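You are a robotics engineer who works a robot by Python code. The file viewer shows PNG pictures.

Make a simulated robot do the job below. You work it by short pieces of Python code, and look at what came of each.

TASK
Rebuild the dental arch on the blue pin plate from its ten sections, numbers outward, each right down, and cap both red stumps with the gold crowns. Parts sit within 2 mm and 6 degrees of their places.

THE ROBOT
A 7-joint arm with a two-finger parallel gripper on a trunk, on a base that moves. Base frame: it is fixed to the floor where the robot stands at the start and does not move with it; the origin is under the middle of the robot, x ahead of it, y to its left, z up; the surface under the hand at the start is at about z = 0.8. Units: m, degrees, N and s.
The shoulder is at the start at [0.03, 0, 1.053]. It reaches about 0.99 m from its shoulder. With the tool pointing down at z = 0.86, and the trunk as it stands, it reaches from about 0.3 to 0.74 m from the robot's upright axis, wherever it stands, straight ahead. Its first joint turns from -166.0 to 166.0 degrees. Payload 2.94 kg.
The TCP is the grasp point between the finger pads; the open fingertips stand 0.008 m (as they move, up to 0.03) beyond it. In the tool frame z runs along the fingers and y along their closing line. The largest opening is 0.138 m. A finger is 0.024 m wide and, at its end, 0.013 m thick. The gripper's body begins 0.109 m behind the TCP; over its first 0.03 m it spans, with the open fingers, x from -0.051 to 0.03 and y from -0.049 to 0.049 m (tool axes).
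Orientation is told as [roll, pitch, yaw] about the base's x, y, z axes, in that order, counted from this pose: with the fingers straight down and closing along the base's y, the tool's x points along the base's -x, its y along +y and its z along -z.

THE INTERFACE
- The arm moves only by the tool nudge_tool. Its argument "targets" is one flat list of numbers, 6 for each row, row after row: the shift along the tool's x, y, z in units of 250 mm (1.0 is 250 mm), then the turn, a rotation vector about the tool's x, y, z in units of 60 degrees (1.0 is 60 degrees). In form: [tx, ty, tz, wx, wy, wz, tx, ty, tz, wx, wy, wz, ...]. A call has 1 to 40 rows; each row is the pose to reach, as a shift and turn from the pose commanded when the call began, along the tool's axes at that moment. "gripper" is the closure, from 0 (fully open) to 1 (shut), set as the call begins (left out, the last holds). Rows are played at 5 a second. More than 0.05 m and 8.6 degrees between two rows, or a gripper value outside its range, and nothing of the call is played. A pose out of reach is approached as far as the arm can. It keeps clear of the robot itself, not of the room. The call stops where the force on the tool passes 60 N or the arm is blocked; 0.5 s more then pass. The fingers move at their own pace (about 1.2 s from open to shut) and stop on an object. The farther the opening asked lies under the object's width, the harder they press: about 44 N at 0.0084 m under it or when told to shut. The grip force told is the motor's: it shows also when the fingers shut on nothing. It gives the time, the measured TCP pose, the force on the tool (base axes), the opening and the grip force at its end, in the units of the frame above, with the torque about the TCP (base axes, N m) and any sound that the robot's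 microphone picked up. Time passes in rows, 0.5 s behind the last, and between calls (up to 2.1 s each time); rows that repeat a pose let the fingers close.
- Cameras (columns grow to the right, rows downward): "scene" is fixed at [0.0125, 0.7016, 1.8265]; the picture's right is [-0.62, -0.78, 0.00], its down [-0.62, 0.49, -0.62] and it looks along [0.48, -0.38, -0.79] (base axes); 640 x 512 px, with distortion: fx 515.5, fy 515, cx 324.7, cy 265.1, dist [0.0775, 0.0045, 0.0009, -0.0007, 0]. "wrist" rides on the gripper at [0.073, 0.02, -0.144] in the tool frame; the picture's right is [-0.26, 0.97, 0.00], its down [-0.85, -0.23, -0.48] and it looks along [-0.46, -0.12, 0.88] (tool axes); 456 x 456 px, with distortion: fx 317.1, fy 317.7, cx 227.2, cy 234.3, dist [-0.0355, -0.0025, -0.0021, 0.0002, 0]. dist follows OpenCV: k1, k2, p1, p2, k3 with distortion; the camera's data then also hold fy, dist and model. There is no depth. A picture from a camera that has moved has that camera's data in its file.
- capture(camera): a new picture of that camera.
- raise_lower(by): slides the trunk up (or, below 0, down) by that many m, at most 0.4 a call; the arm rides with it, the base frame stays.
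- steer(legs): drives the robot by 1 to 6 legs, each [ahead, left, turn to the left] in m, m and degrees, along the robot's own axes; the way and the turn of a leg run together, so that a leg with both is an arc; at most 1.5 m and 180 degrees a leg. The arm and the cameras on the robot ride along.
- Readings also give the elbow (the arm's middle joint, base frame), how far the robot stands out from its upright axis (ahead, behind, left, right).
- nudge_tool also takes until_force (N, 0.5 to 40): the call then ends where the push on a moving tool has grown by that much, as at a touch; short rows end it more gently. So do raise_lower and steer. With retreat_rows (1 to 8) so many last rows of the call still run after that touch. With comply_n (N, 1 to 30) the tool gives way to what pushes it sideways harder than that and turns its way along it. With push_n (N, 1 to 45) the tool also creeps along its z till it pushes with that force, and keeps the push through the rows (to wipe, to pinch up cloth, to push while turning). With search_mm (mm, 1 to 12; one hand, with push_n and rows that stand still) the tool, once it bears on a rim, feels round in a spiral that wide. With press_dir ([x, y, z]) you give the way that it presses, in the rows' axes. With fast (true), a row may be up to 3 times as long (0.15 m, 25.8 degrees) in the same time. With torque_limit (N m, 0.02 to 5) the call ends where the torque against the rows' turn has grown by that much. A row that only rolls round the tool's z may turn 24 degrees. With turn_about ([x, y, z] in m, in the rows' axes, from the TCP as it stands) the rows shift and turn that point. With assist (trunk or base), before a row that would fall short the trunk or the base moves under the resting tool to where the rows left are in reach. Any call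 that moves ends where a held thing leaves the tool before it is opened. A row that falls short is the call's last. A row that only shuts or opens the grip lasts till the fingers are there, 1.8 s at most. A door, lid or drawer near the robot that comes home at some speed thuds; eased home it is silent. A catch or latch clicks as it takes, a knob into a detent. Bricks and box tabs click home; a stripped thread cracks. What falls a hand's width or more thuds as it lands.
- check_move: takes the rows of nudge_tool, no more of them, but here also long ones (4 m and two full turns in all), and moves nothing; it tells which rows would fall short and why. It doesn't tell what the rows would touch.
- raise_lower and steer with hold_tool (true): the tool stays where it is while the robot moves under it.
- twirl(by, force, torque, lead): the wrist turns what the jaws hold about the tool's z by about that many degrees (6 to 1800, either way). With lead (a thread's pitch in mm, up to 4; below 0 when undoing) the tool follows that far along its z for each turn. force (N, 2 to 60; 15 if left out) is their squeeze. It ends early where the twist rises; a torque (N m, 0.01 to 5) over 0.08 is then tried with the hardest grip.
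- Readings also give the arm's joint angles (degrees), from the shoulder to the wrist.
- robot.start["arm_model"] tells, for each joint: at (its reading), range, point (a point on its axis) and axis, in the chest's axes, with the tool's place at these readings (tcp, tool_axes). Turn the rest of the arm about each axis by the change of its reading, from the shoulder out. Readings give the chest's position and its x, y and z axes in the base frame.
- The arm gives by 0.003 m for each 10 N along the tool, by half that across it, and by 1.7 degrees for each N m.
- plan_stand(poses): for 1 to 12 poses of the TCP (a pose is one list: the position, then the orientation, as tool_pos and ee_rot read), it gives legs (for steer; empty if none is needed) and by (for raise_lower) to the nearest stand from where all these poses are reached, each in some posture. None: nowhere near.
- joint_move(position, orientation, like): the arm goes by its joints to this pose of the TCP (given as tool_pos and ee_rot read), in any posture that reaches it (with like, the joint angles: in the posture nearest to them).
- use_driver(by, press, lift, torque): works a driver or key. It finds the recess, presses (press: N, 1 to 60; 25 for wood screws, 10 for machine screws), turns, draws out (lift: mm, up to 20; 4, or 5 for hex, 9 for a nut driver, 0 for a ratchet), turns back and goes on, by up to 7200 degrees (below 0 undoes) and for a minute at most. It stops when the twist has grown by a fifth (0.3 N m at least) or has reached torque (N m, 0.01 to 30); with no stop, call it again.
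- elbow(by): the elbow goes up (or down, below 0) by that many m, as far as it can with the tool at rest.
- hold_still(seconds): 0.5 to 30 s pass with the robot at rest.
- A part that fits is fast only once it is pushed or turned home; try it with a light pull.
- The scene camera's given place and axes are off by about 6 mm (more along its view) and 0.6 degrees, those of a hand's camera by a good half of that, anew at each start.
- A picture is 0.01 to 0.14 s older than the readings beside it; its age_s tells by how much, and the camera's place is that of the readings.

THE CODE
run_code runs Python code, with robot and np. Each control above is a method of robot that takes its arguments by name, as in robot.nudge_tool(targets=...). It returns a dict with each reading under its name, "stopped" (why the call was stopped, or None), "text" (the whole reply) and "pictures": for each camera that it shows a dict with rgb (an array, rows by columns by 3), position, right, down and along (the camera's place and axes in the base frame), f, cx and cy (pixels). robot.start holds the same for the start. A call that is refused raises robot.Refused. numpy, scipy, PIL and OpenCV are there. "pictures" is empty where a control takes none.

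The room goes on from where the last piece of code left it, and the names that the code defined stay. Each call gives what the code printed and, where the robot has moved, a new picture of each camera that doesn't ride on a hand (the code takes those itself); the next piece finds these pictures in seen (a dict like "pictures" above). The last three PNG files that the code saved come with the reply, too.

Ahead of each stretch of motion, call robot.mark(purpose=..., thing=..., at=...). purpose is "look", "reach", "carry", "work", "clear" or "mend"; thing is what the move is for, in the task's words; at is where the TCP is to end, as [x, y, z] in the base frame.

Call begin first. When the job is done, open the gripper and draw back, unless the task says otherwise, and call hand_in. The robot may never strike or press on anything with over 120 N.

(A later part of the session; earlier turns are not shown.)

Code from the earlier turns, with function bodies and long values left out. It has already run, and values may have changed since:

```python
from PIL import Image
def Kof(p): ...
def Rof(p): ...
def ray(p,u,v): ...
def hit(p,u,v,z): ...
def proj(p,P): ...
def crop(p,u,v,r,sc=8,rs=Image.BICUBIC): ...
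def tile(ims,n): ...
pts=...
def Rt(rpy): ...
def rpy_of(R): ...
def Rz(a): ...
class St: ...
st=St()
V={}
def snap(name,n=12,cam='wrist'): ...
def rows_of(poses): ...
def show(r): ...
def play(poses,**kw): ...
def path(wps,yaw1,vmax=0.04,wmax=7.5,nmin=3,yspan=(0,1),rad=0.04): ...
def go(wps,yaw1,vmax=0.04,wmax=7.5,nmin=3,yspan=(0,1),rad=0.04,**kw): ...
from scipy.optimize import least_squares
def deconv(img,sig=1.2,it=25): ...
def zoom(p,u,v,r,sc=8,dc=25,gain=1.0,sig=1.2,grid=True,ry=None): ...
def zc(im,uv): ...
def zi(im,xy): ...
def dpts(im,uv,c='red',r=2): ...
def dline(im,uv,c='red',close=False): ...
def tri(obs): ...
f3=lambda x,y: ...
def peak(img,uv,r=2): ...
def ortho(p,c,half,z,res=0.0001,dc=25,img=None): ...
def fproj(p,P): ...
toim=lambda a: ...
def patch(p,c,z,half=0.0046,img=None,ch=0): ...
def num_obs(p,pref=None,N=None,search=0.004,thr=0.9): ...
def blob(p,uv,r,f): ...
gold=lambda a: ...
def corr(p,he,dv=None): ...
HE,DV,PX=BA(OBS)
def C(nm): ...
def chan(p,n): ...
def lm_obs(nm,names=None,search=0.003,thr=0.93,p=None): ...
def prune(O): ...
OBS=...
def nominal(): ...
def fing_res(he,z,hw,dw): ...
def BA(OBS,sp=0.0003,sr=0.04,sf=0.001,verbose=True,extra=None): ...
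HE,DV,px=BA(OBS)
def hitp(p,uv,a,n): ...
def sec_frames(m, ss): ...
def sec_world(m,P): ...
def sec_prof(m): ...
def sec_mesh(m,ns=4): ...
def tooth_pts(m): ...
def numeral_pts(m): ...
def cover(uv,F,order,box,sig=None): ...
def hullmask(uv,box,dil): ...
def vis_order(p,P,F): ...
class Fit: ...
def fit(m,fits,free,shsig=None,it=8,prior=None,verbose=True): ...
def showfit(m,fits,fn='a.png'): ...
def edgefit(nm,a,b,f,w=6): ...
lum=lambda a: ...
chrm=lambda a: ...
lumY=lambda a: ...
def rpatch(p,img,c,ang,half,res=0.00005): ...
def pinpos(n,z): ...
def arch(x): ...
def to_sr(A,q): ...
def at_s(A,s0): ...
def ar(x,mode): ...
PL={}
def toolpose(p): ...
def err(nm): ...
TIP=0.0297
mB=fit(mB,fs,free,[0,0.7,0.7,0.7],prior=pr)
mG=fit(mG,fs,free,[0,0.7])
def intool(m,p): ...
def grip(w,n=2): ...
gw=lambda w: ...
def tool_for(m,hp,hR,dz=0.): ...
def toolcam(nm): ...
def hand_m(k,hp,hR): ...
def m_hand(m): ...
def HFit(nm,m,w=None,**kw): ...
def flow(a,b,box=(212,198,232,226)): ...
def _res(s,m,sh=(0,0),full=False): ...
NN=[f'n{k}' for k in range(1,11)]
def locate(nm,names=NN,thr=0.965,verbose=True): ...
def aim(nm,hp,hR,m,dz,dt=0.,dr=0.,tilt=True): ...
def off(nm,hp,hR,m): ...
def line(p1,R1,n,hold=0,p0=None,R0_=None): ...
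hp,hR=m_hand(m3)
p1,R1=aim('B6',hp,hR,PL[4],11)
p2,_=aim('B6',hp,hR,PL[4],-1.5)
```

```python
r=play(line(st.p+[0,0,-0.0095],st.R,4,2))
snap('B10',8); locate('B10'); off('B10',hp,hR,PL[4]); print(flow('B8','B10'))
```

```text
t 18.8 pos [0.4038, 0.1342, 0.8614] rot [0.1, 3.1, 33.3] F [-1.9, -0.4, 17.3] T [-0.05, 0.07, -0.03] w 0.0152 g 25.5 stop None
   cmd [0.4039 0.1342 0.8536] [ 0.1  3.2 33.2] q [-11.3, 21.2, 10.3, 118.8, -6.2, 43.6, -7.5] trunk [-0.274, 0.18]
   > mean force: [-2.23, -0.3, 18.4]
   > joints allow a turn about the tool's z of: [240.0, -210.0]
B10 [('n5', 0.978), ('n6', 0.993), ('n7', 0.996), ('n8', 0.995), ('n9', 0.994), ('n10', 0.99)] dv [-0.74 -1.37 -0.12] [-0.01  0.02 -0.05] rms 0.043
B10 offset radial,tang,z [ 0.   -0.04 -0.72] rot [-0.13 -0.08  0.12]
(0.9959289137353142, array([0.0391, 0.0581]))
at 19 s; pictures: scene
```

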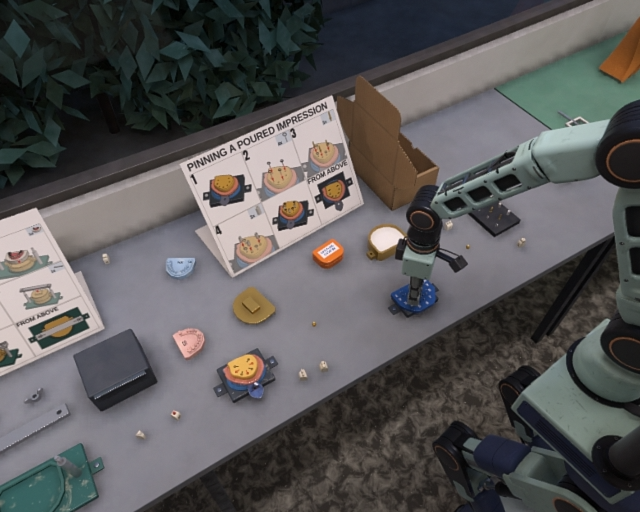

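```python
r=play(line(st.p+[0,0,0.0072],st.R,2))
OBS=[o for o in OBS]+[x for n in ['B3','B5','B6','B7'] for x in lm_obs(n,NN,thr=0.975)]
old={k:PX[k].copy() for k in NN}
he,dv,px=BA(OBS,sp=0.0008,sr=0.07)
print([ ((px[k]-old[k])*1e3).round(2) for k in NN], np.linalg.norm(px['n1']-px['n10'])/np.linalg.norm(old['n1']-old['n10']))
ZT=0.7975
mD=dict(PL[3],x=406,y=395,z=797.5,phi=265); mC=dict(PL[5],x=418,y=442,z=797.5,phi=275); mH=dict(PL[7],x=528,y=-118,z=797.5,phi=180)
ims=[]
for m,nm in ((mD,'w0'),(mC,'w0'),(mH,'w1')):
    for i in range(3):
        f=Fit(C(nm),m); m.update(fit(m,[f],dict(x=5,y=5,phi=15,L=1,th=8)))
    ims.append(f.show(m))
tile(ims,3).save('a.png')
```

```text
t 19.4 pos [0.4038, 0.1342, 0.8614] rot [0.1, 3.3, 33.2] F [0.1, 0.3, 1.9] T [0.04, 0.07, 0.0] w 0.0152 g 25.3 stop None
   cmd [0.4039 0.1342 0.8608] [ 0.1  3.2 33.2] q [-11.2, 21.0, 10.3, 118.9, -6.2, 43.7, -7.6] trunk [-0.274, 0.18]
   > joints allow a turn about the tool's z of: [240.0, -210.0]
chi2 126.38918694187727 dof 174
he mm [ 2.4616  0.0963 -2.57  ] deg [-0.0834 -0.0449 -0.1906] f 0.00013664848663934347 sd [0.3627 0.3995 0.5965 1.8153 1.8477 1.133  0.9796] fg [ 8.0642 29.3822 29.3948 12.031  -0.1274]
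w2 [-0.06  0.83 -0.37] [0.021 0.052 0.07 ] rms 0.047 0.11
w1 [0.23 0.72 0.51] [ 0.004 -0.01  -0.01 ] rms 0.039 0.101
w0 [ 0.15  0.05 -0.5 ] [ 0.024 -0.033 -0.081] rms 0.087 0.243
B0 [ 0.19 -0.04 -0.02] [-0.005 -0.01   0.151] rms 0.043 0.358
B3 [-0.25  0.22  1.27] [-0.008 -0.011 -0.034] rms 0.029 0.029
B5 [-0.26 -1.13 -0.24] [-0.015  0.019 -0.039] rms 0.017 0.017
B6 [ 0.41 -0.68 -0.8 ] [-0.009 -0.002 -0.018] rms 0.015 0.015
B7 [-0.41 -0.07  0.34] [ 0.004  0.003 -0.001] rms 0.03 0.03
[array([0.07, 0.67, 0.44]), array([0.1 , 0.68, 0.44]), array([0.12, 0.69, 0.44]), array([0.14, 0.7 , 0.44]), array([0.15, 0.73, 0.44]), array([0.17, 0.76, 0.44]), array([0.16, 0.81, 0.44]), array([0.11, 0.81, 0.44]), array([0.09, 0.84, 0.44]), array([0.07, 0.86, 0.44])] 0.9977709221775076
rms 3.62 x=406.25(0.03) y=398.83(0.05) phi=253.97(0.28) L=14.08(0.08) th=16.08(0.75) []
rms 2.92 x=406.05(0.05) y=397.78(0.07) phi=252.25(0.41) L=14.80(0.15) th=13.17(1.35) []
rms 3.08 x=406.05(0.06) y=397.78(0.07) phi=252.25(0.45) L=14.80(0.18) th=13.17(1.55) []
rms 2.81 x=418.67(0.03) y=445.36(0.05) phi=254.11(0.32) L=16.30(0.10) th=35.37(1.02) []
rms 1.91 x=418.45(0.05) y=445.13(0.05) phi=254.75(0.43) L=16.60(0.10) th=34.86(1.21) []
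rms 1.93 x=418.45(0.05) y=445.13(0.05) phi=254.75(0.43) L=16.60(0.11) th=34.86(1.26) []
rms 2.64 x=525.79(0.03) y=-114.81(0.03) phi=173.50(0.28) L=14.79(0.06) th=23.82(0.62) []
rms 2.16 x=525.58(0.03) y=-114.61(0.03) phi=173.72(0.29) L=14.85(0.06) th=24.73(0.61) []
rms 2.18 x=525.58(0.03) y=-114.61(0.03) phi=173.72(0.27) L=14.85(0.05) th=24.73(0.57) []
at 19 s; pictures: scene, a.png
```

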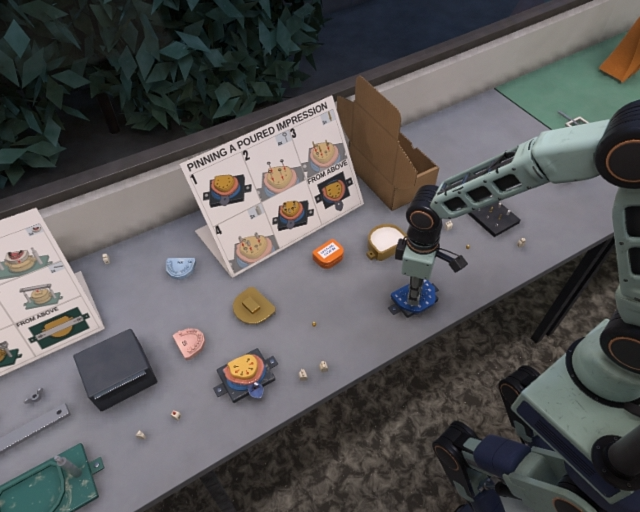

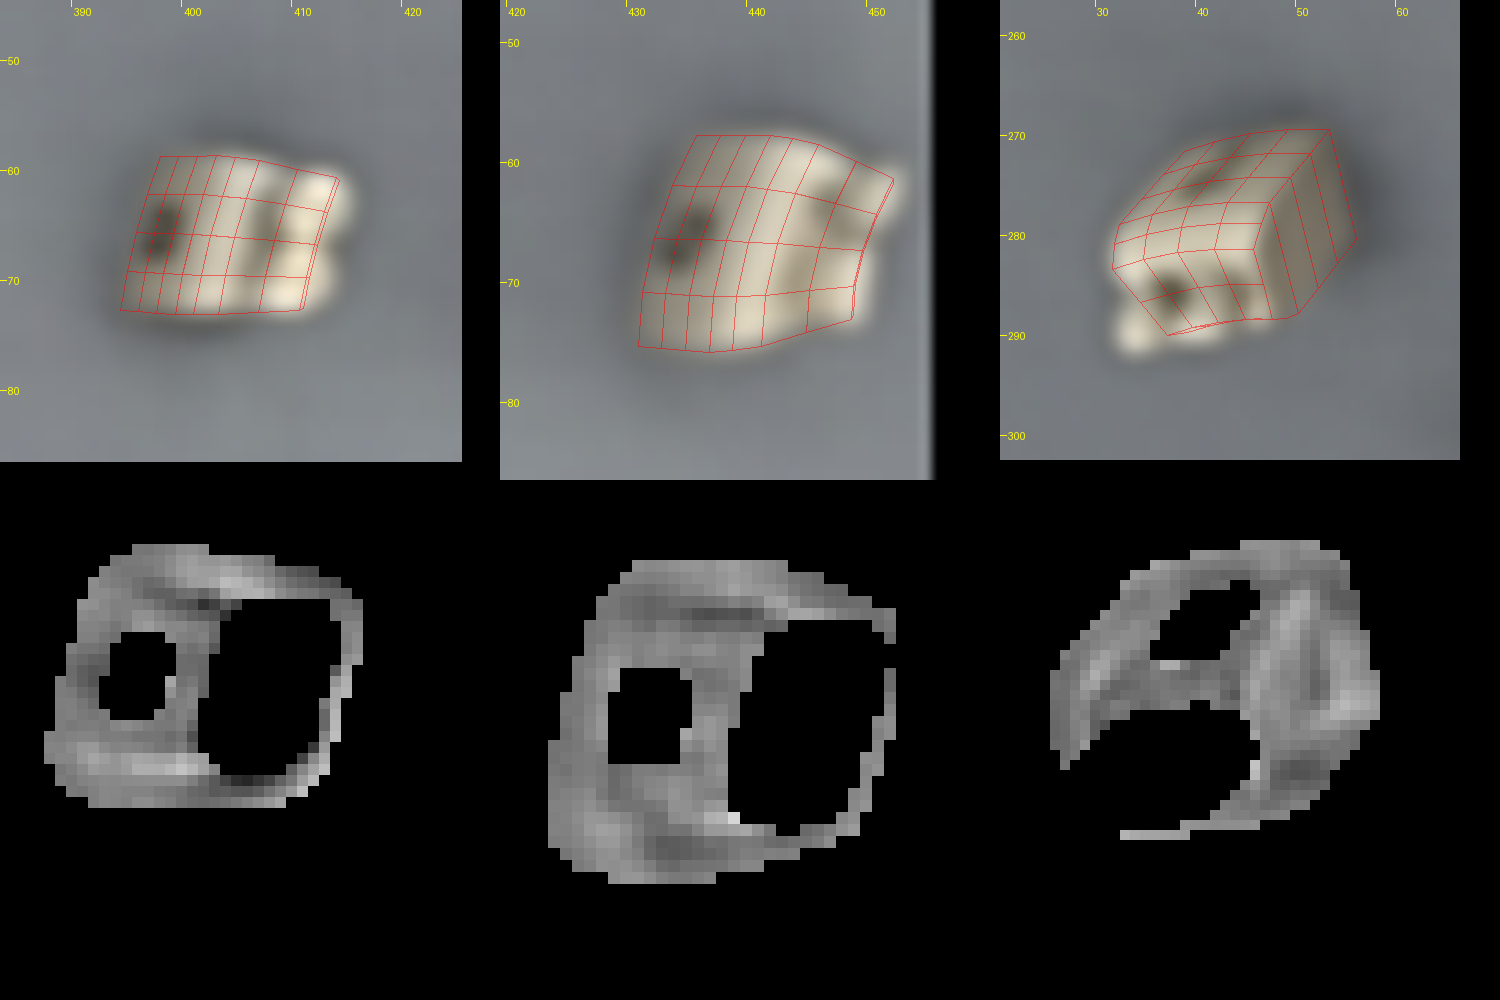

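```python
def release(thing,w=0.021,up=0.03):
    p1=st.p+[0,0,up]; robot.mark(purpose='clear',thing=thing,at=list(p1))
    y=rpy_of(st.R)[2]; st.yaw=y+360*round((st.yaw-y)/360)
    poses=[(st.p.copy(),st.R)]+[(st.p+np.array([0,0,up*f]),st.R) for f in (0.12,0.5)]+[(p1,Rt([0,0,st.yaw]))]
    return play(poses,gripper=gw(w))
release('section 4',0.024)
snap('B11',8); locate('B11')
robot.mark(purpose='reach',thing='section 5',at=[0.425,0.443,0.836])
go([[0.422,0.268,0.872]],40,gripper=gw(0.032))
p=snap('C0',24)
Image.fromarray(p['rgb']).resize((912,912),Image.BICUBIC).save('w.png')
def zm(nm,m,r=25,sc=12,**k):
    uv=fproj(C(nm),np.array([m['x'],m['y'],m['z']+10])/1e3)[0]; return zoom(V[nm],*uv,r,sc,**k)
tile([zm('B11',PL[4],gain=1.3),zm('C0',mD),zm('C0',mC)],3).save('a.png')
```

```text
t 20.9 pos [0.4031, 0.1331, 0.8903] rot [-0.2, -0.1, 32.7] F [0.9, 0.5, -0.2] T [0.01, 0.03, 0.0] w 0.0233 g 0.0 stop None
   cmd [0.4039 0.1342 0.8908] [ 0.   0.  33.2] q [-10.2, 15.6, 10.9, 120.7, -4.5, 43.9, -8.7] trunk [-0.274, 0.18]
   > joints allow a turn about the tool's z of: [240.0, -210.0]
B11 [('n1', 0.989), ('n5', 0.983), ('n6', 0.99), ('n7', 0.993), ('n8', 0.995), ('n9', 0.993), ('n10', 0.989)] dv [-0.19 -2.34 -0.53] [-0.05  0.07 -0.11] rms 0.056
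t 22.6 pos [0.4231, 0.2683, 0.8727] rot [-0.4, 0.3, 39.7] F [-0.1, -0.4, -0.5] T [0.04, 0.04, -0.04] w 0.0317 g 0.0 stop None
   cmd [0.422 0.268 0.872] [ 0.  0. 40.] q [-23.6, 28.1, 13.9, 105.3, -9.3, 48.0, 2.4] trunk [-0.274, 0.18]
   > joints allow a turn about the tool's z of: [230.0, -210.0]
at 23 s; pictures: scene, w.png, a.png
```

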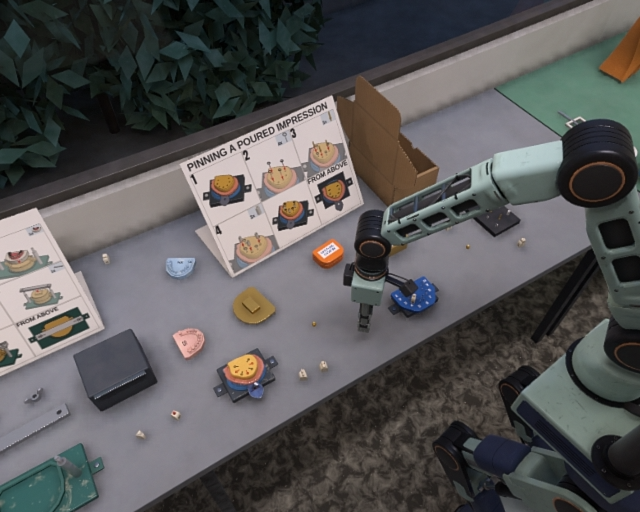

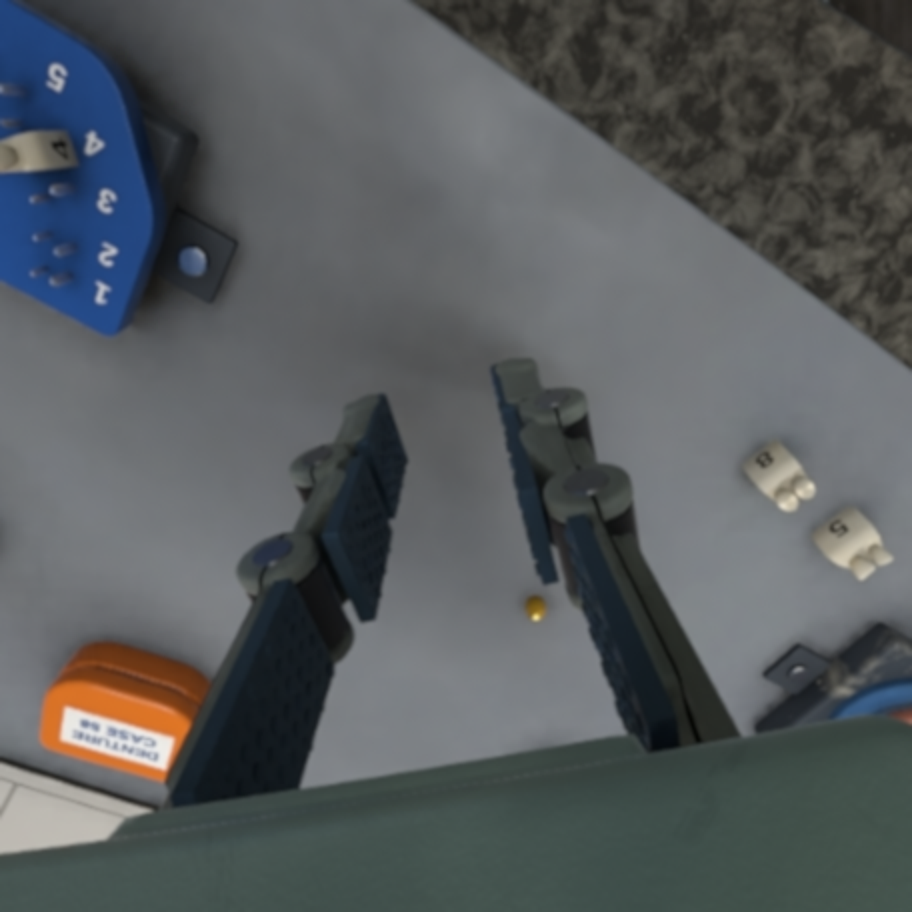

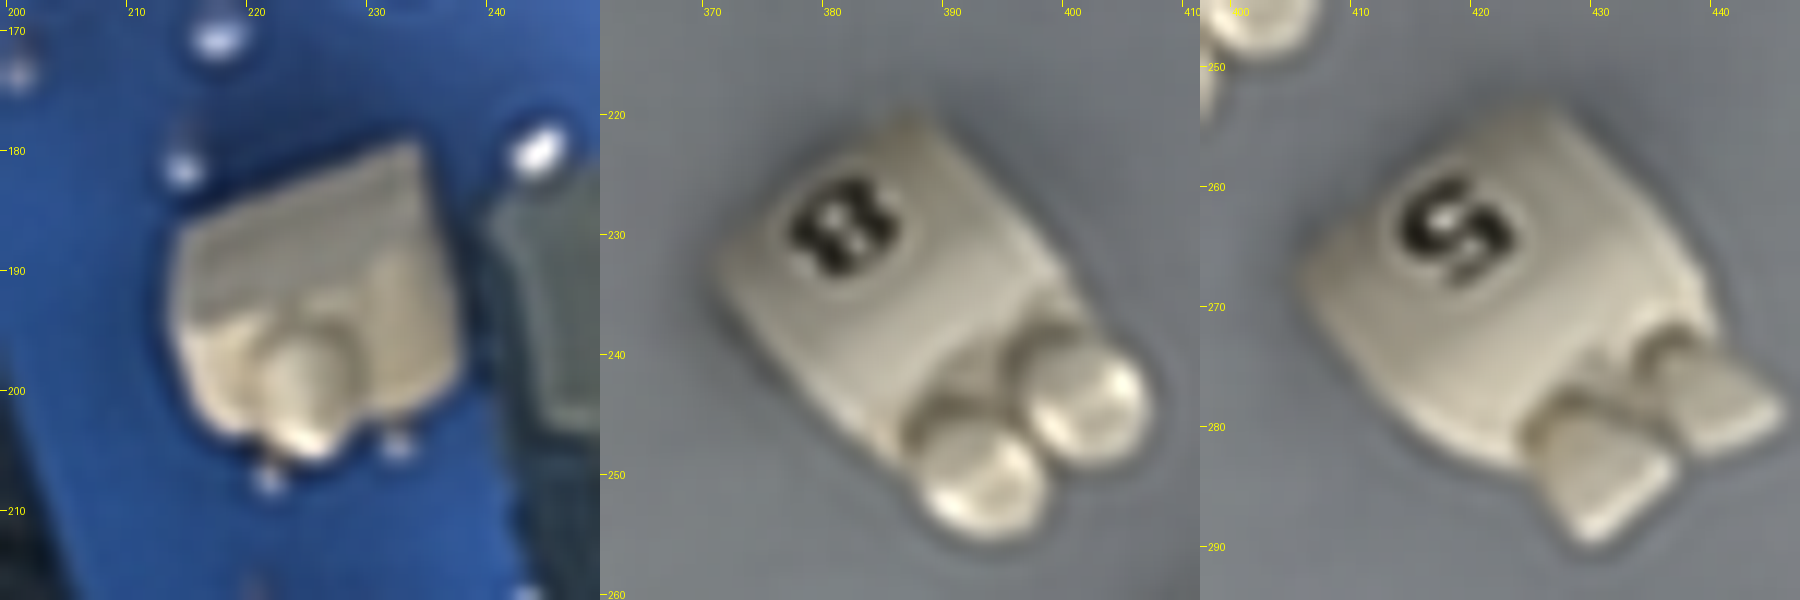

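```python
def numeral_pts(m): return sec_world(m,np.array([[m['T']/2,y,z] for y in (-3.2,3.2) for z in (1.2,9.2)]))
locate('C0',NN+['t1','t2','l3','l4'],thr=0.95)
fs=[Fit(C(n),PL[4]) for n in ('B11','C0')]; m4=fit(dict(PL[4]),fs,dict(x=2,y=2,z=2,phi=5,tx=3,ty=3)); print({k:round(m4[k]-PL[4][k],2) for k in ('x','y','z','phi')})
ims=[f.show(m4) for f in fs]
for m,k in ((mD,8),(mC,5)):
    m.update({q:PL[k][q] for q in ('L','th','sk')},tR=3.6,tH=8.5)
    for i in range(2):
        fs=[Fit(C(n),m) for n in ('C0','w0')]; m.update(fit(m,fs,dict(x=5,y=5,phi=15),[0,2]))
    ims.append(fs[0].show(m))
tile(ims,4).save('a.png')
S0=V['s0']; o=[]
sc_pts=[(PX['c1'],blob(S0,f3(942,971),5,gold)),(PX['c2'],blob(S0,f3(1403,740),5,gold))]
beige=lambda a:lumY(a)+3*chrm(a)
for m,k in ((mB,'B'),(mC,'C'),(mD,'D'),(mG,'G'),(mH,'H')): sc_pts.append((np.array([m['x'],m['y'],807.5])/1e3,blob(S0,f3(*pts[k]),9,gold)))
X=np.array([a for a,b in sc_pts]); U=np.array([b for a,b in sc_pts])
s=least_squares(lambda d:np.r_[(fproj(corr(S0,d*1e-3),X)-U).ravel()/0.4,d[:3]/6,d[3:]/10],np.zeros(6)); SE=s.x*1e-3; print(s.x,s.fun.round(1))
SC=lambda nm='s0':corr(V[nm],SE)
for k in 'AEFI': print(k,hit(SC(),*blob(S0,f3(*pts[k]),9,gold),0.8075))
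toim(ortho(SC(),(0.65,0.6),0.42,0.80,res=0.0006,dc=0)).save('b.png')
```

```text
C0 [('n1', 0.991), ('n2', 0.989), ('n3', 0.989), ('n4', 0.993), ('n5', 0.994), ('t1', 0.986), ('t2', 0.977), ('l3', 0.973), ('l4', 0.974)] dv [-0.17 -1.18 -0.67] [-0.02 -0.09 -0.09] rms 0.181
rms 3.57 x=404.44(0.02) y=133.97(0.03) z=824.12(0.03) phi=123.55(0.10) tx=0.27(0.07) ty=-0.65(0.14) []
{'x': np.float64(-0.24), 'y': np.float64(0.13), 'z': np.float64(-0.04), 'phi': np.float64(0.07)}
rms 3.04 x=406.23(0.03) y=398.00(0.03) phi=251.58(0.28) [[-0.29, -0.07]]
rms 2.97 x=406.28(0.03) y=398.10(0.04) phi=251.43(0.27) [[-0.31, -0.08]]
rms 3.44 x=418.99(0.02) y=445.52(0.03) phi=253.63(0.23) [[-0.24, -0.28]]
rms 3.17 x=419.04(0.03) y=445.66(0.03) phi=253.20(0.27) [[-0.31, -0.26]]
[-1.6653  5.5921 -8.6773 -9.891  -2.9699 -3.8369] [-0.7 -0.1  0.2  0.2  1.  -0.3 -1.   0.2  0.8  0.6  0.3 -0.2 -0.6 -0.3 -0.3  0.9 -1.4 -1.  -0.3 -0.4]
A [0.9782 0.6398 0.8075]
E [0.5093 0.6972 0.8075]
F [0.5154 0.7693 0.8075]
I [ 0.3695 -0.2161  0.8075]
at 23 s; pictures: a.png, b.png
```

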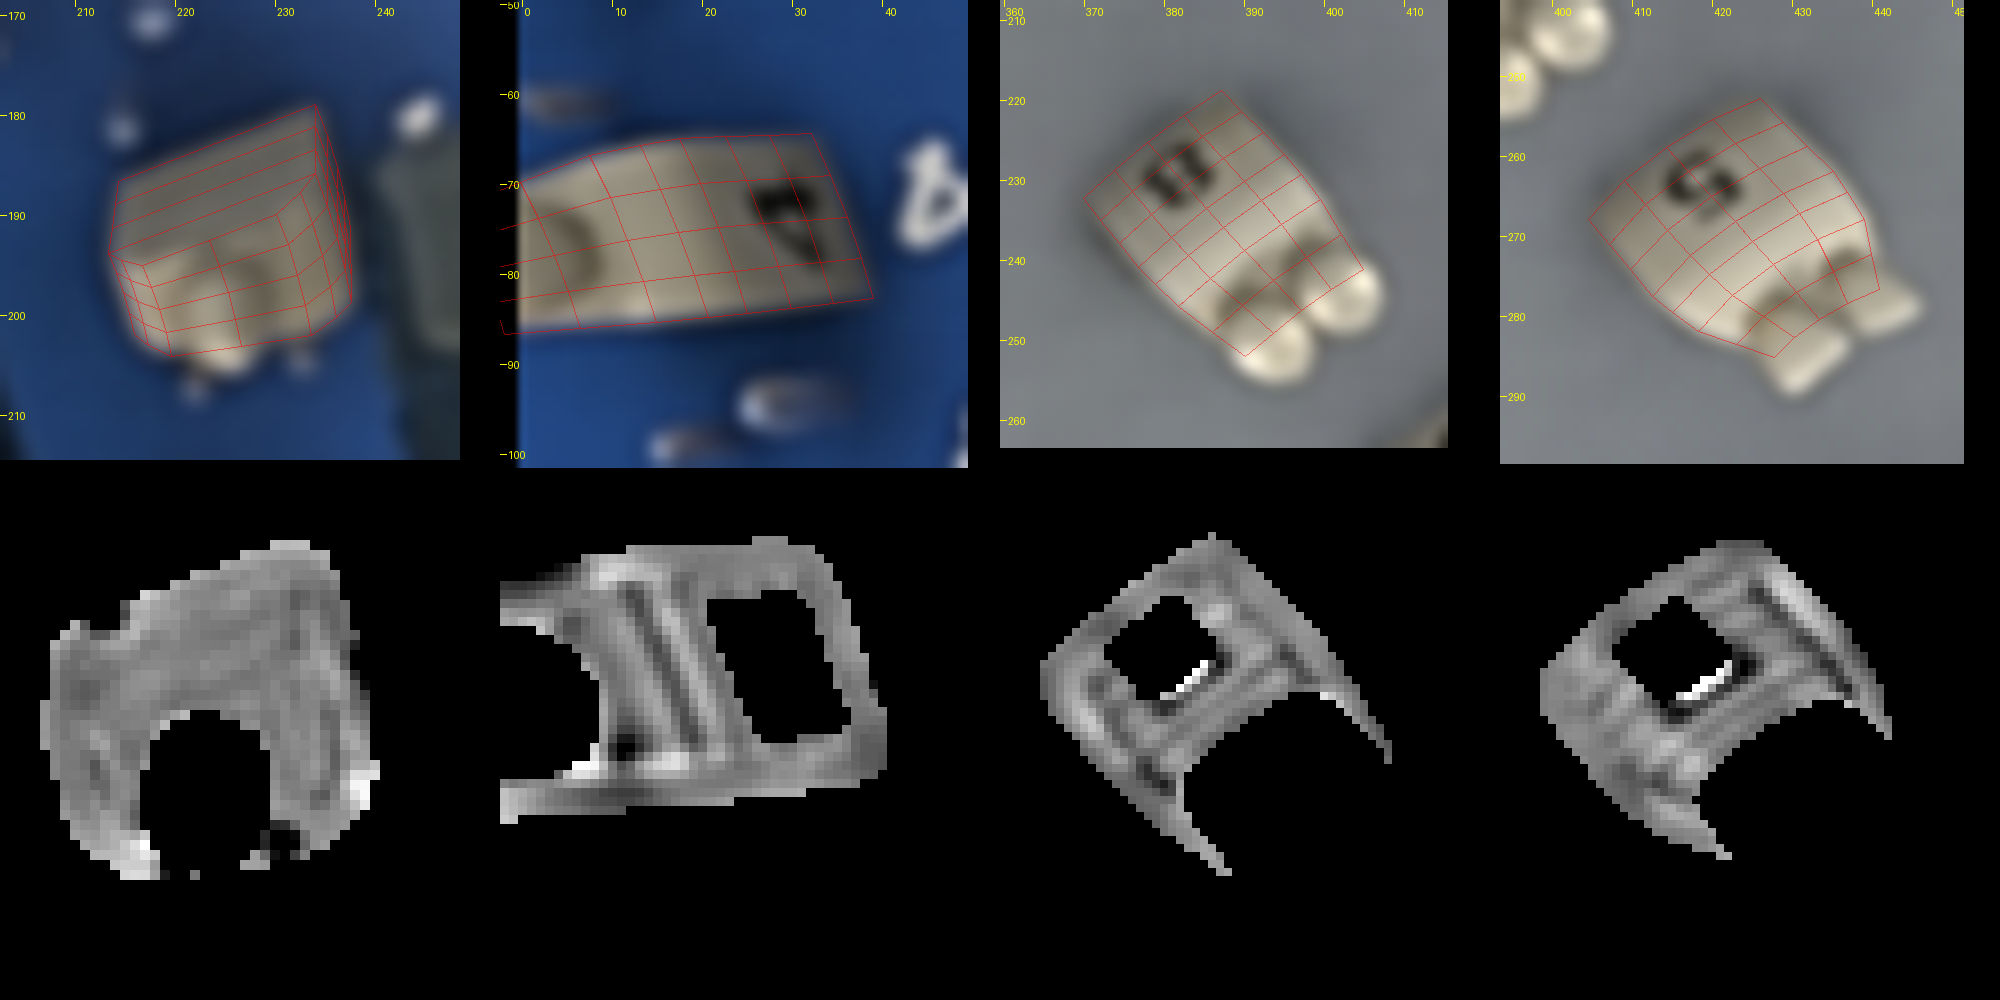

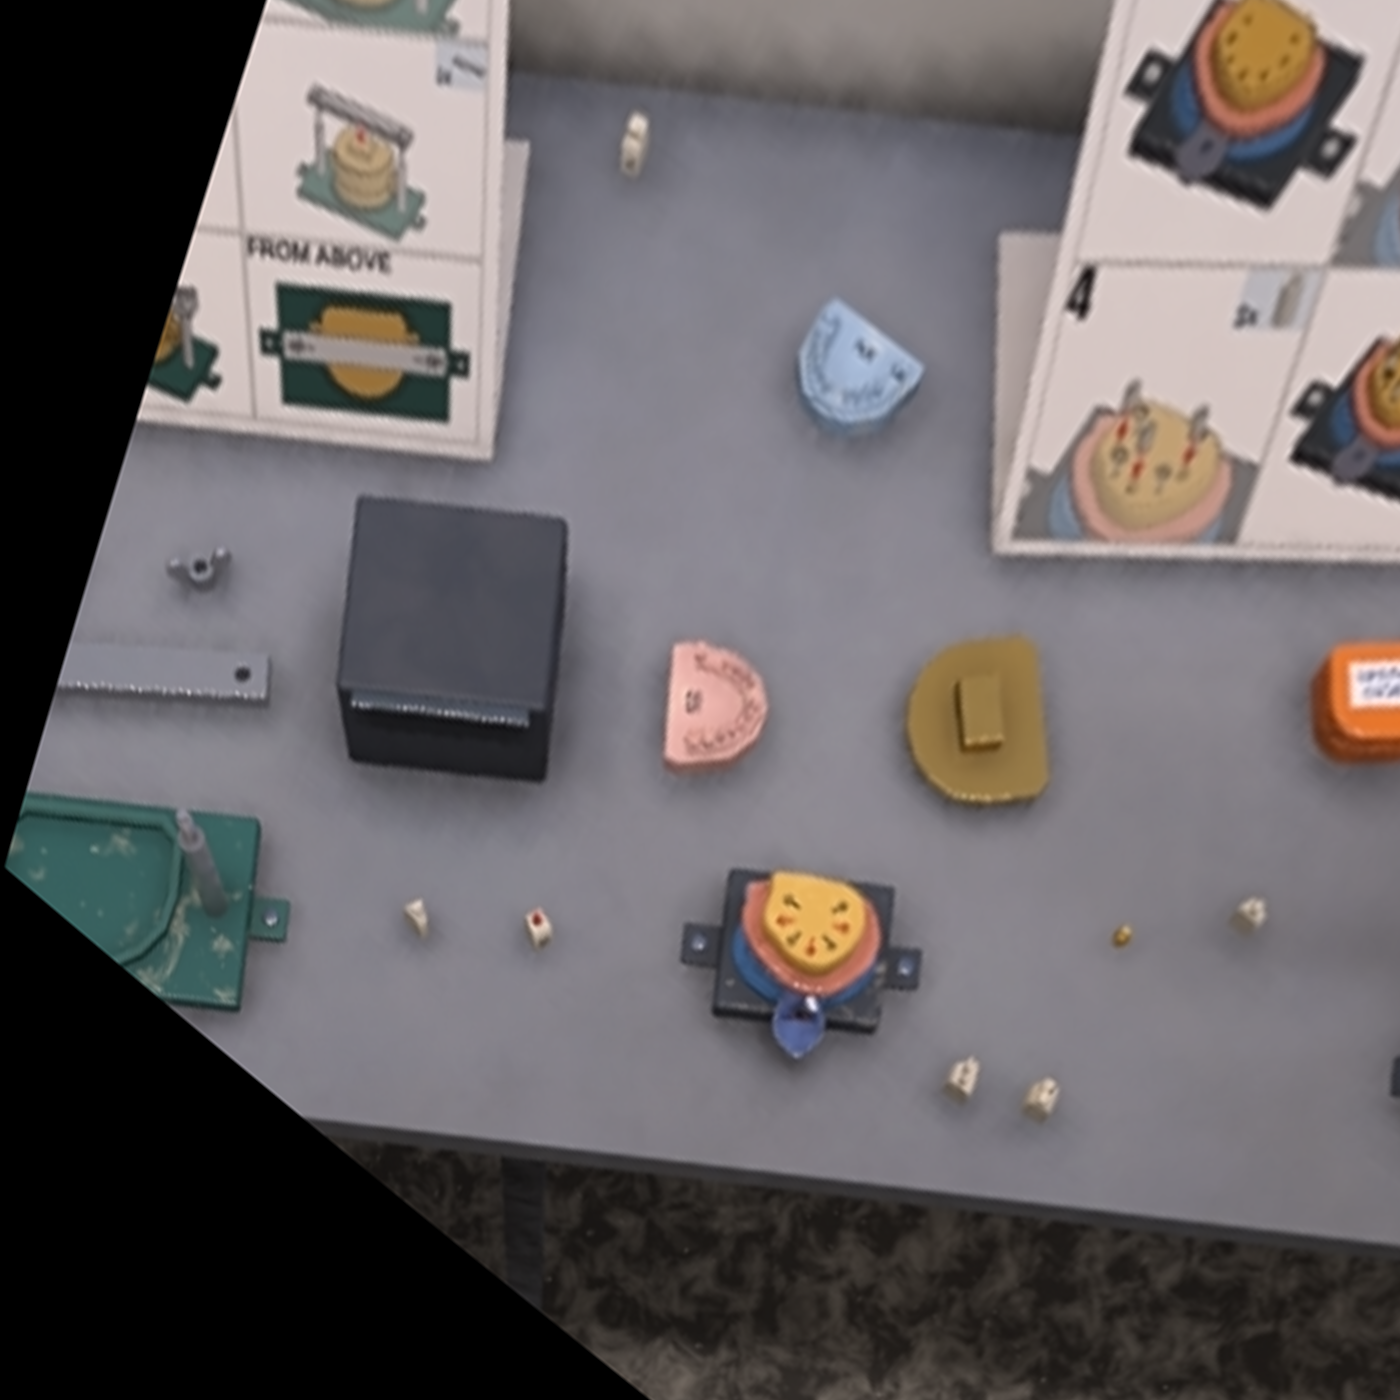

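```python
def numeral_pts(m): return sec_world(m,np.array([[m['T']/2,y,z] for y in (-3.2,3.2) for z in (1.8,10.5)]))
def grasp_pose(m,side,edge,tips=8.5,over=0.2):
    """side=+1: tool +y outward (camera on the ccw side); edge=-1/+1: pad edge flush with the cw/ccw inner corner"""
    c,n=sec_frames(m,np.linspace(-.5,.5,9)); I=c-n*m['T']/2; O=c+n*m['T']/2
    t=(I[-1]-I[0])/np.linalg.norm(I[-1]-I[0]); nr=np.array([t[1],-t[0]])
    r=((I@nr).min()+(O@nr).max())/2; tt=(I[0]@t-over+12) if edge<0 else (I[-1]@t+over-12)
    P=sec_world(m,np.array([[*(nr*r+t*tt),tips]]))[0]+[0,0,TIP]
    yaw=m['phi']+np.degrees(np.arctan2(nr[1],nr[0]))-90*side
    return P,(yaw+180)%360-180,(O@nr).max()-(I@nr).min()
def go(wps,yaw1,vmax=0.04,wmax=7.5,nmin=3,yspan=(0,1),rad=0.04,hold=0,**kw):
    ps_=path(wps,yaw1,vmax,wmax,nmin,yspan,rad); ps_+=ps_[-1:]*hold
    assert len(ps_)<=40,len(ps_)
    r=play(ps_,**kw)
    y=rpy_of(st.R)[2]; st.yaw=y+360*round((yaw1-y)/360)
    return r
g,yaw,wd=grasp_pose(mC,-1,-1); print(g,yaw,wd)
robot.mark(purpose='reach',thing='section 5',at=list(g))
go([g+[0,0,0.045],g+[0,0,0.016]],yaw,rad=0.025,yspan=(0,0.85),hold=1,gripper=gw(0.028))
snap('C1',12)
def fmask(nm):
    q=toolcam(nm); w=V[nm]['rd']['gripper_width']/2; T=0.0293
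    return [fproj(q,np.array([[x,s*(w+y),-T+z] for x in(-.012,.012) for y in(0,.013) for z in(0,.03)])) for s in(-1,1)]
def tfit(nm,m,free=dict(x=5,y=5,phi=10),n=2):
    for i in range(n):
        f=Fit(C(nm),m,masks=fmask(nm)); m=fit(m,[f],free,verbose=i==n-1)
    return m,f
mC1,f=tfit('C1',mC); f.show(mC1).save('a.png'); print(intool(mC1,C('C1')),err('C1'))
```

```text
[0.4254 0.4438 0.8357] -19.913995193960204 15.991882260019786
t 25.5 pos [0.4268, 0.444, 0.8515] rot [-0.3, 0.0, -20.3] F [0.5, -0.2, 0.4] T [-0.02, 0.01, 0.01] w 0.0275 g 0.0 stop None
   cmd [0.4254 0.4438 0.8517] [  0.      0.    -19.914] q [-47.8, 45.9, 0.9, 76.1, -1.0, 58.4, 69.1] trunk [-0.274, 0.18]
   > joints allow a turn about the tool's z of: [130.0, -270.0]
rms 2.89 x=419.24(0.02) y=442.61(0.02) phi=255.42(0.13) []
(array([ 0.0082, -0.0029,  0.0548]), array([[-0.0975, -0.9952, -0.0015],
       [-0.9952,  0.0975, -0.0068],
       [ 0.0069,  0.0008, -1.    ]])) (array([ 0.0026, -0.001 ,  0.0006]), array([-0.3954,  0.0526, -0.2605]))
at 26 s; pictures: scene, a.png
```

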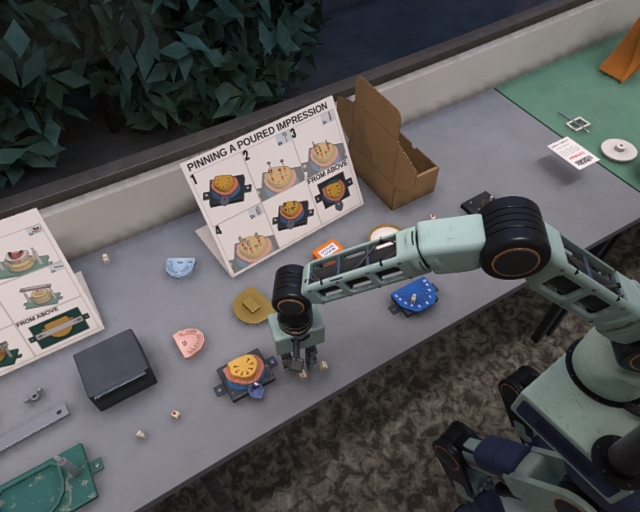

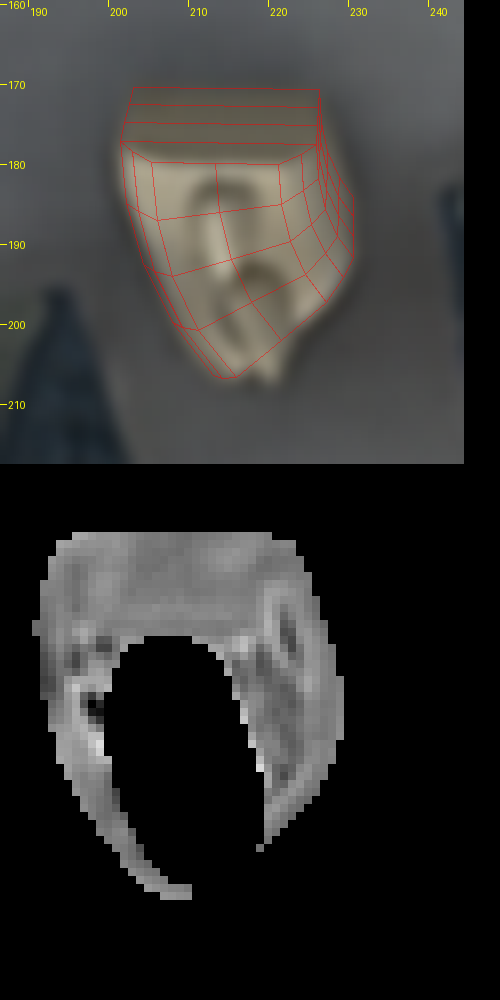

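```python
def settle_pose(nm):
    DV.pop(nm,None); t,R=toolpose(C(nm)); q=V[nm]
    DV[nm]=np.r_[(0.2*t+0.5*np.array(q['rd']['tool_pos'])+0.3*q['cmd_p'])-t+[0,0,0.0003],0,0,0]
def descend_grip(nm,m,side,edge,ask,tips=8.5,over=0.2):
    g,yaw,wd=grasp_pose(m,side,edge,tips,over); e,a=err(nm); g=g-e; yaw-=a[2]; yaw+=360*round((st.yaw-yaw)/360); R=Rt([0,0,yaw]); h=st.p[2]-g[2]
    play([(g+[0,0,h*0.7],R),(g+[0,0,h*0.3],R),(g+[0,0,h*0.06],R),(g,R)]); st.yaw=yaw
    snap(nm+'a',10); settle_pose(nm+'a')
    ma=dict(m); d=(err(nm+'a')[0]-e)*1e3
    ma,f=tfit(nm+'a',ma); hp,hR=intool(ma,C(nm+'a')); print('before closing',hp*1e3)
    grip(ask,1); snap(nm+'b',10)
    return ma,hp,hR,f
def held(nm,m,free=dict(x=3,y=1,phi=5,tx=3)):
    for i in range(2):
        f=HFit(nm,m); m=fit(m,[f],free,verbose=i==1)
    return m,f
settle_pose('C1'); mC1,f=tfit('C1',mC1)
ma,hp,hR,f=descend_grip('C1',mC1,-1,-1,0.0122)
mh=hand_m(5,hp,hR); mh.update(tR=3.4,tH=8.5); mh,f2=held('C1b',mh)
tile([f.show(ma),f2.show(mh)],2).save('a.png'); zoom(V['C1b'],220,200,40,12,gain=1.5).save('b.png')
```

```text
rms 2.85 x=417.85(0.02) y=443.54(0.02) phi=255.33(0.13) []
t 26.5 pos [0.4241, 0.4426, 0.8353] rot [-0.4, 0.0, -17.9] F [0.6, 0.5, -0.2] T [0.02, -0.02, -0.01] w 0.0275 g 0.1 stop None
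   cmd [0.423  0.4421 0.8354] [  0.       0.     -17.5276] q [-47.6, 46.6, 1.4, 77.6, -1.5, 56.1, 67.3] trunk [-0.274, 0.18]
   > joints allow a turn about the tool's z of: [140.0, -270.0]
rms 3.58 x=418.08(0.02) y=444.42(0.02) phi=256.02(0.14) []
before closing [ 6.0801  0.3438 38.3903]
t 27.1 pos [0.424, 0.4426, 0.8354] rot [-0.4, -0.1, -17.9] F [-0.7, 0.2, -0.2] T [0.02, 0.0, 0.04] w 0.0154 g 13.9 stop None
   cmd [0.423  0.4421 0.8354] [  0.       0.     -17.5276] q [-47.6, 46.6, 1.4, 77.6, -1.5, 56.1, 67.3] trunk [-0.274, 0.18]
   > mean force: [-0.07, 0.01, 0.21]
   > joints allow a turn about the tool's z of: [140.0, -270.0]
rms 3.53 x=-5.67(0.03) y=-1.19(0.02) phi=-86.25(0.16) tx=0.26(0.16) []
at 27 s; pictures: scene, a.png, b.png
```

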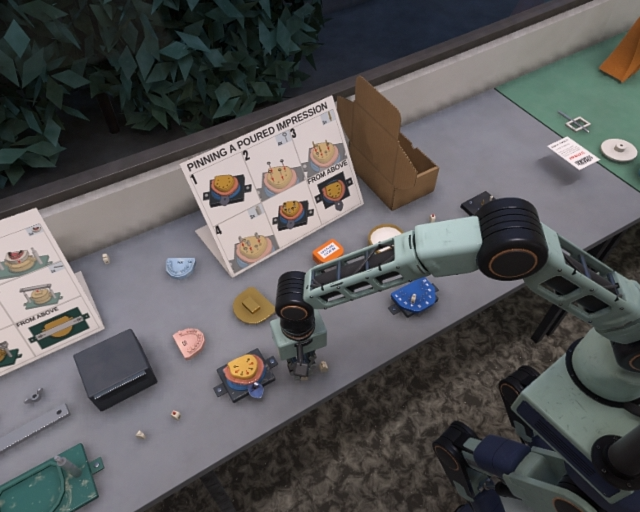

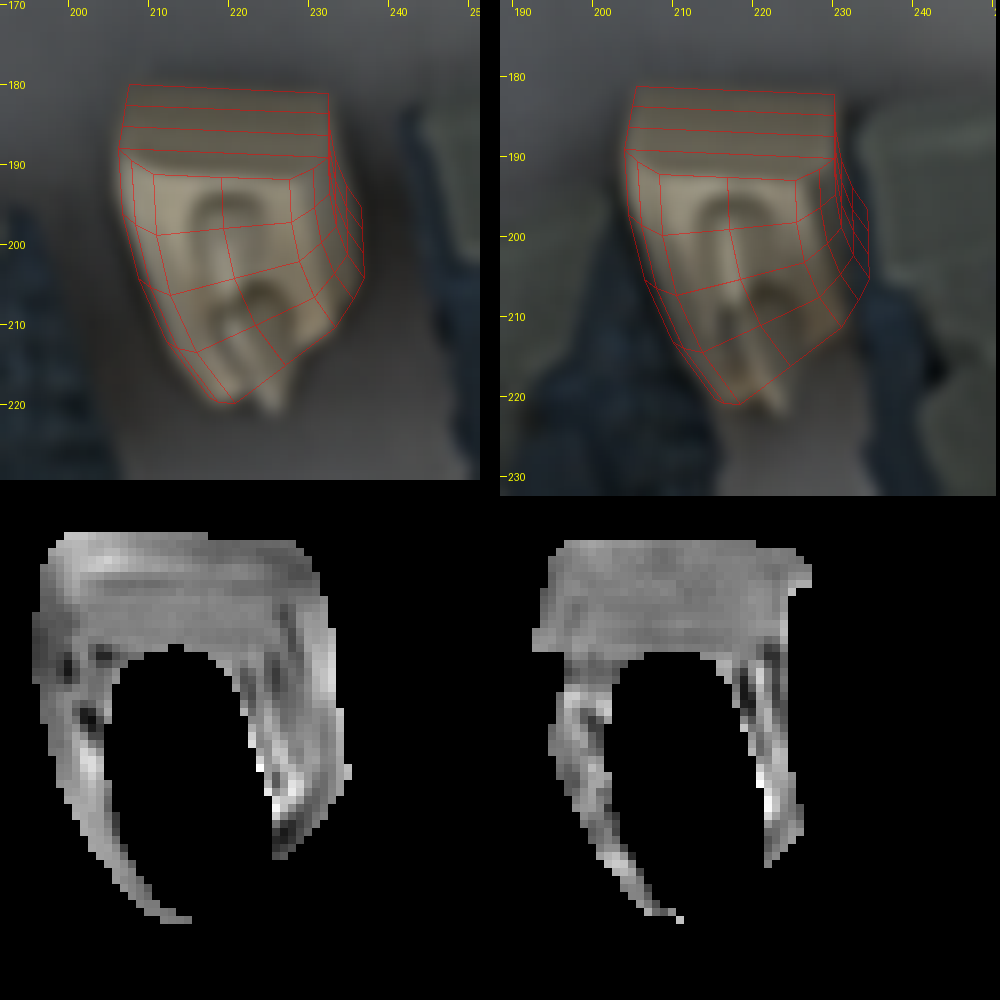

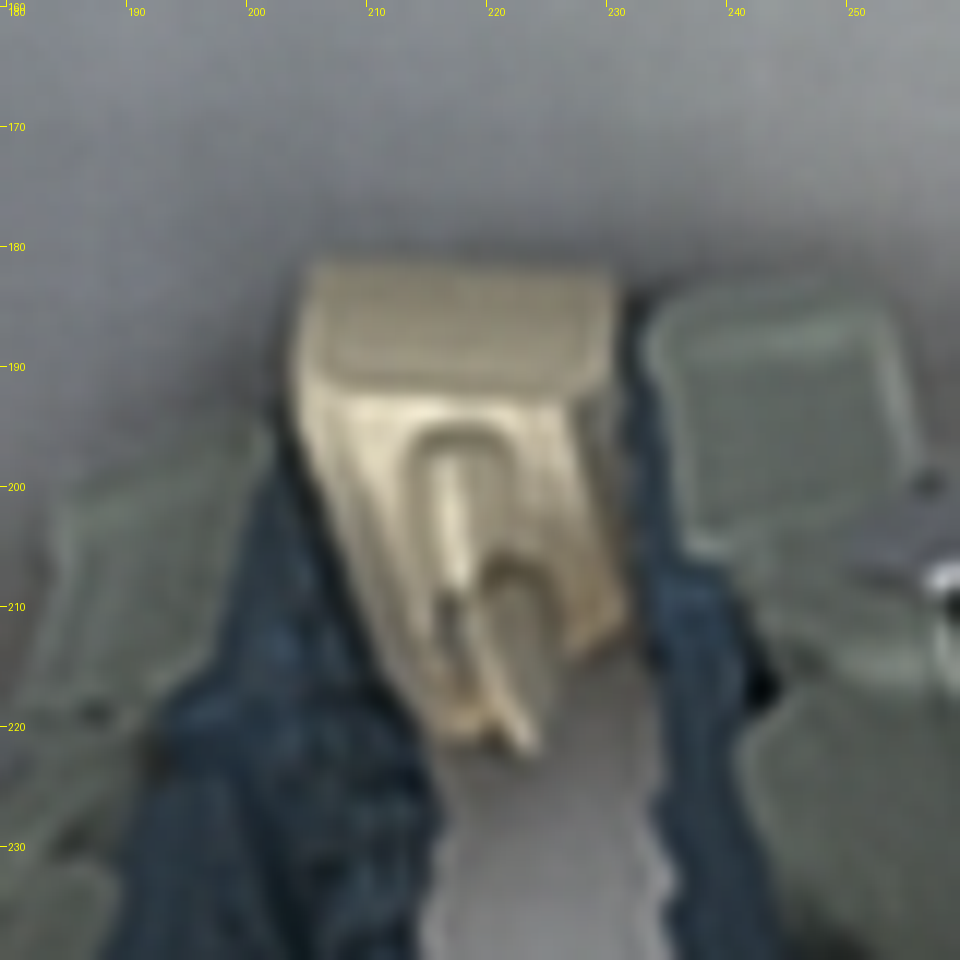

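```python
def carry(k,mh,nm,lift=0.05,dt=2.,via=()):
    hp,hR=m_hand(mh); t0,yaw=tool_for(PL[k],hp,hR); robot.mark(purpose='carry',thing=f'section {k}',at=list(t0))
    tgt=t0+Rz(PL[k]['phi'])@[0,dt*1e-3,0.028]+[0,0.0008,-0.0004]
    go([st.p+[0,0,lift],*via,tgt+[0,0,0.022],tgt],yaw,rad=0.03,yspan=(0.05,0.95),hold=1)
    snap(nm,14); locate(nm); m,f=held(nm,mh); off(nm,*m_hand(m),PL[k])
    f.show(m).save('a.png'); zoom(V[nm],220,195,75,7,gain=1.4).save('b.png'); return m
mh5=carry(5,mh,'C2')
```

```text
t 31.2 pos [0.3922, 0.1194, 0.8897] rot [0.2, -0.1, -122.1] F [-0.7, -0.1, -0.7] T [-0.01, 0.01, -0.03] w 0.0154 g 13.7 stop None
   cmd [0.3934 0.1192 0.8902] [   0.       0.    -122.062] q [-42.4, 15.0, -26.7, 123.5, 9.4, 43.4, 131.7] trunk [-0.274, 0.18]
   > joints allow a turn about the tool's z of: [90.0, -360.0]
C2 [('n1', 0.993), ('n2', 0.995), ('n3', 0.988), ('n4', 0.99), ('n9', 0.99), ('n10', 0.992)] dv [1.1  0.   0.68] [-0.05 -0.01 -0.12] rms 0.056
rms 4.74 x=-5.96(0.02) y=-1.20(0.02) phi=-86.78(0.14) tx=-1.21(0.13) []
C2 offset radial,tang,z [-0.08  1.94 29.08] rot [-0.92  0.23 -0.57]
at 31 s; pictures: scene, a.png, b.png
```

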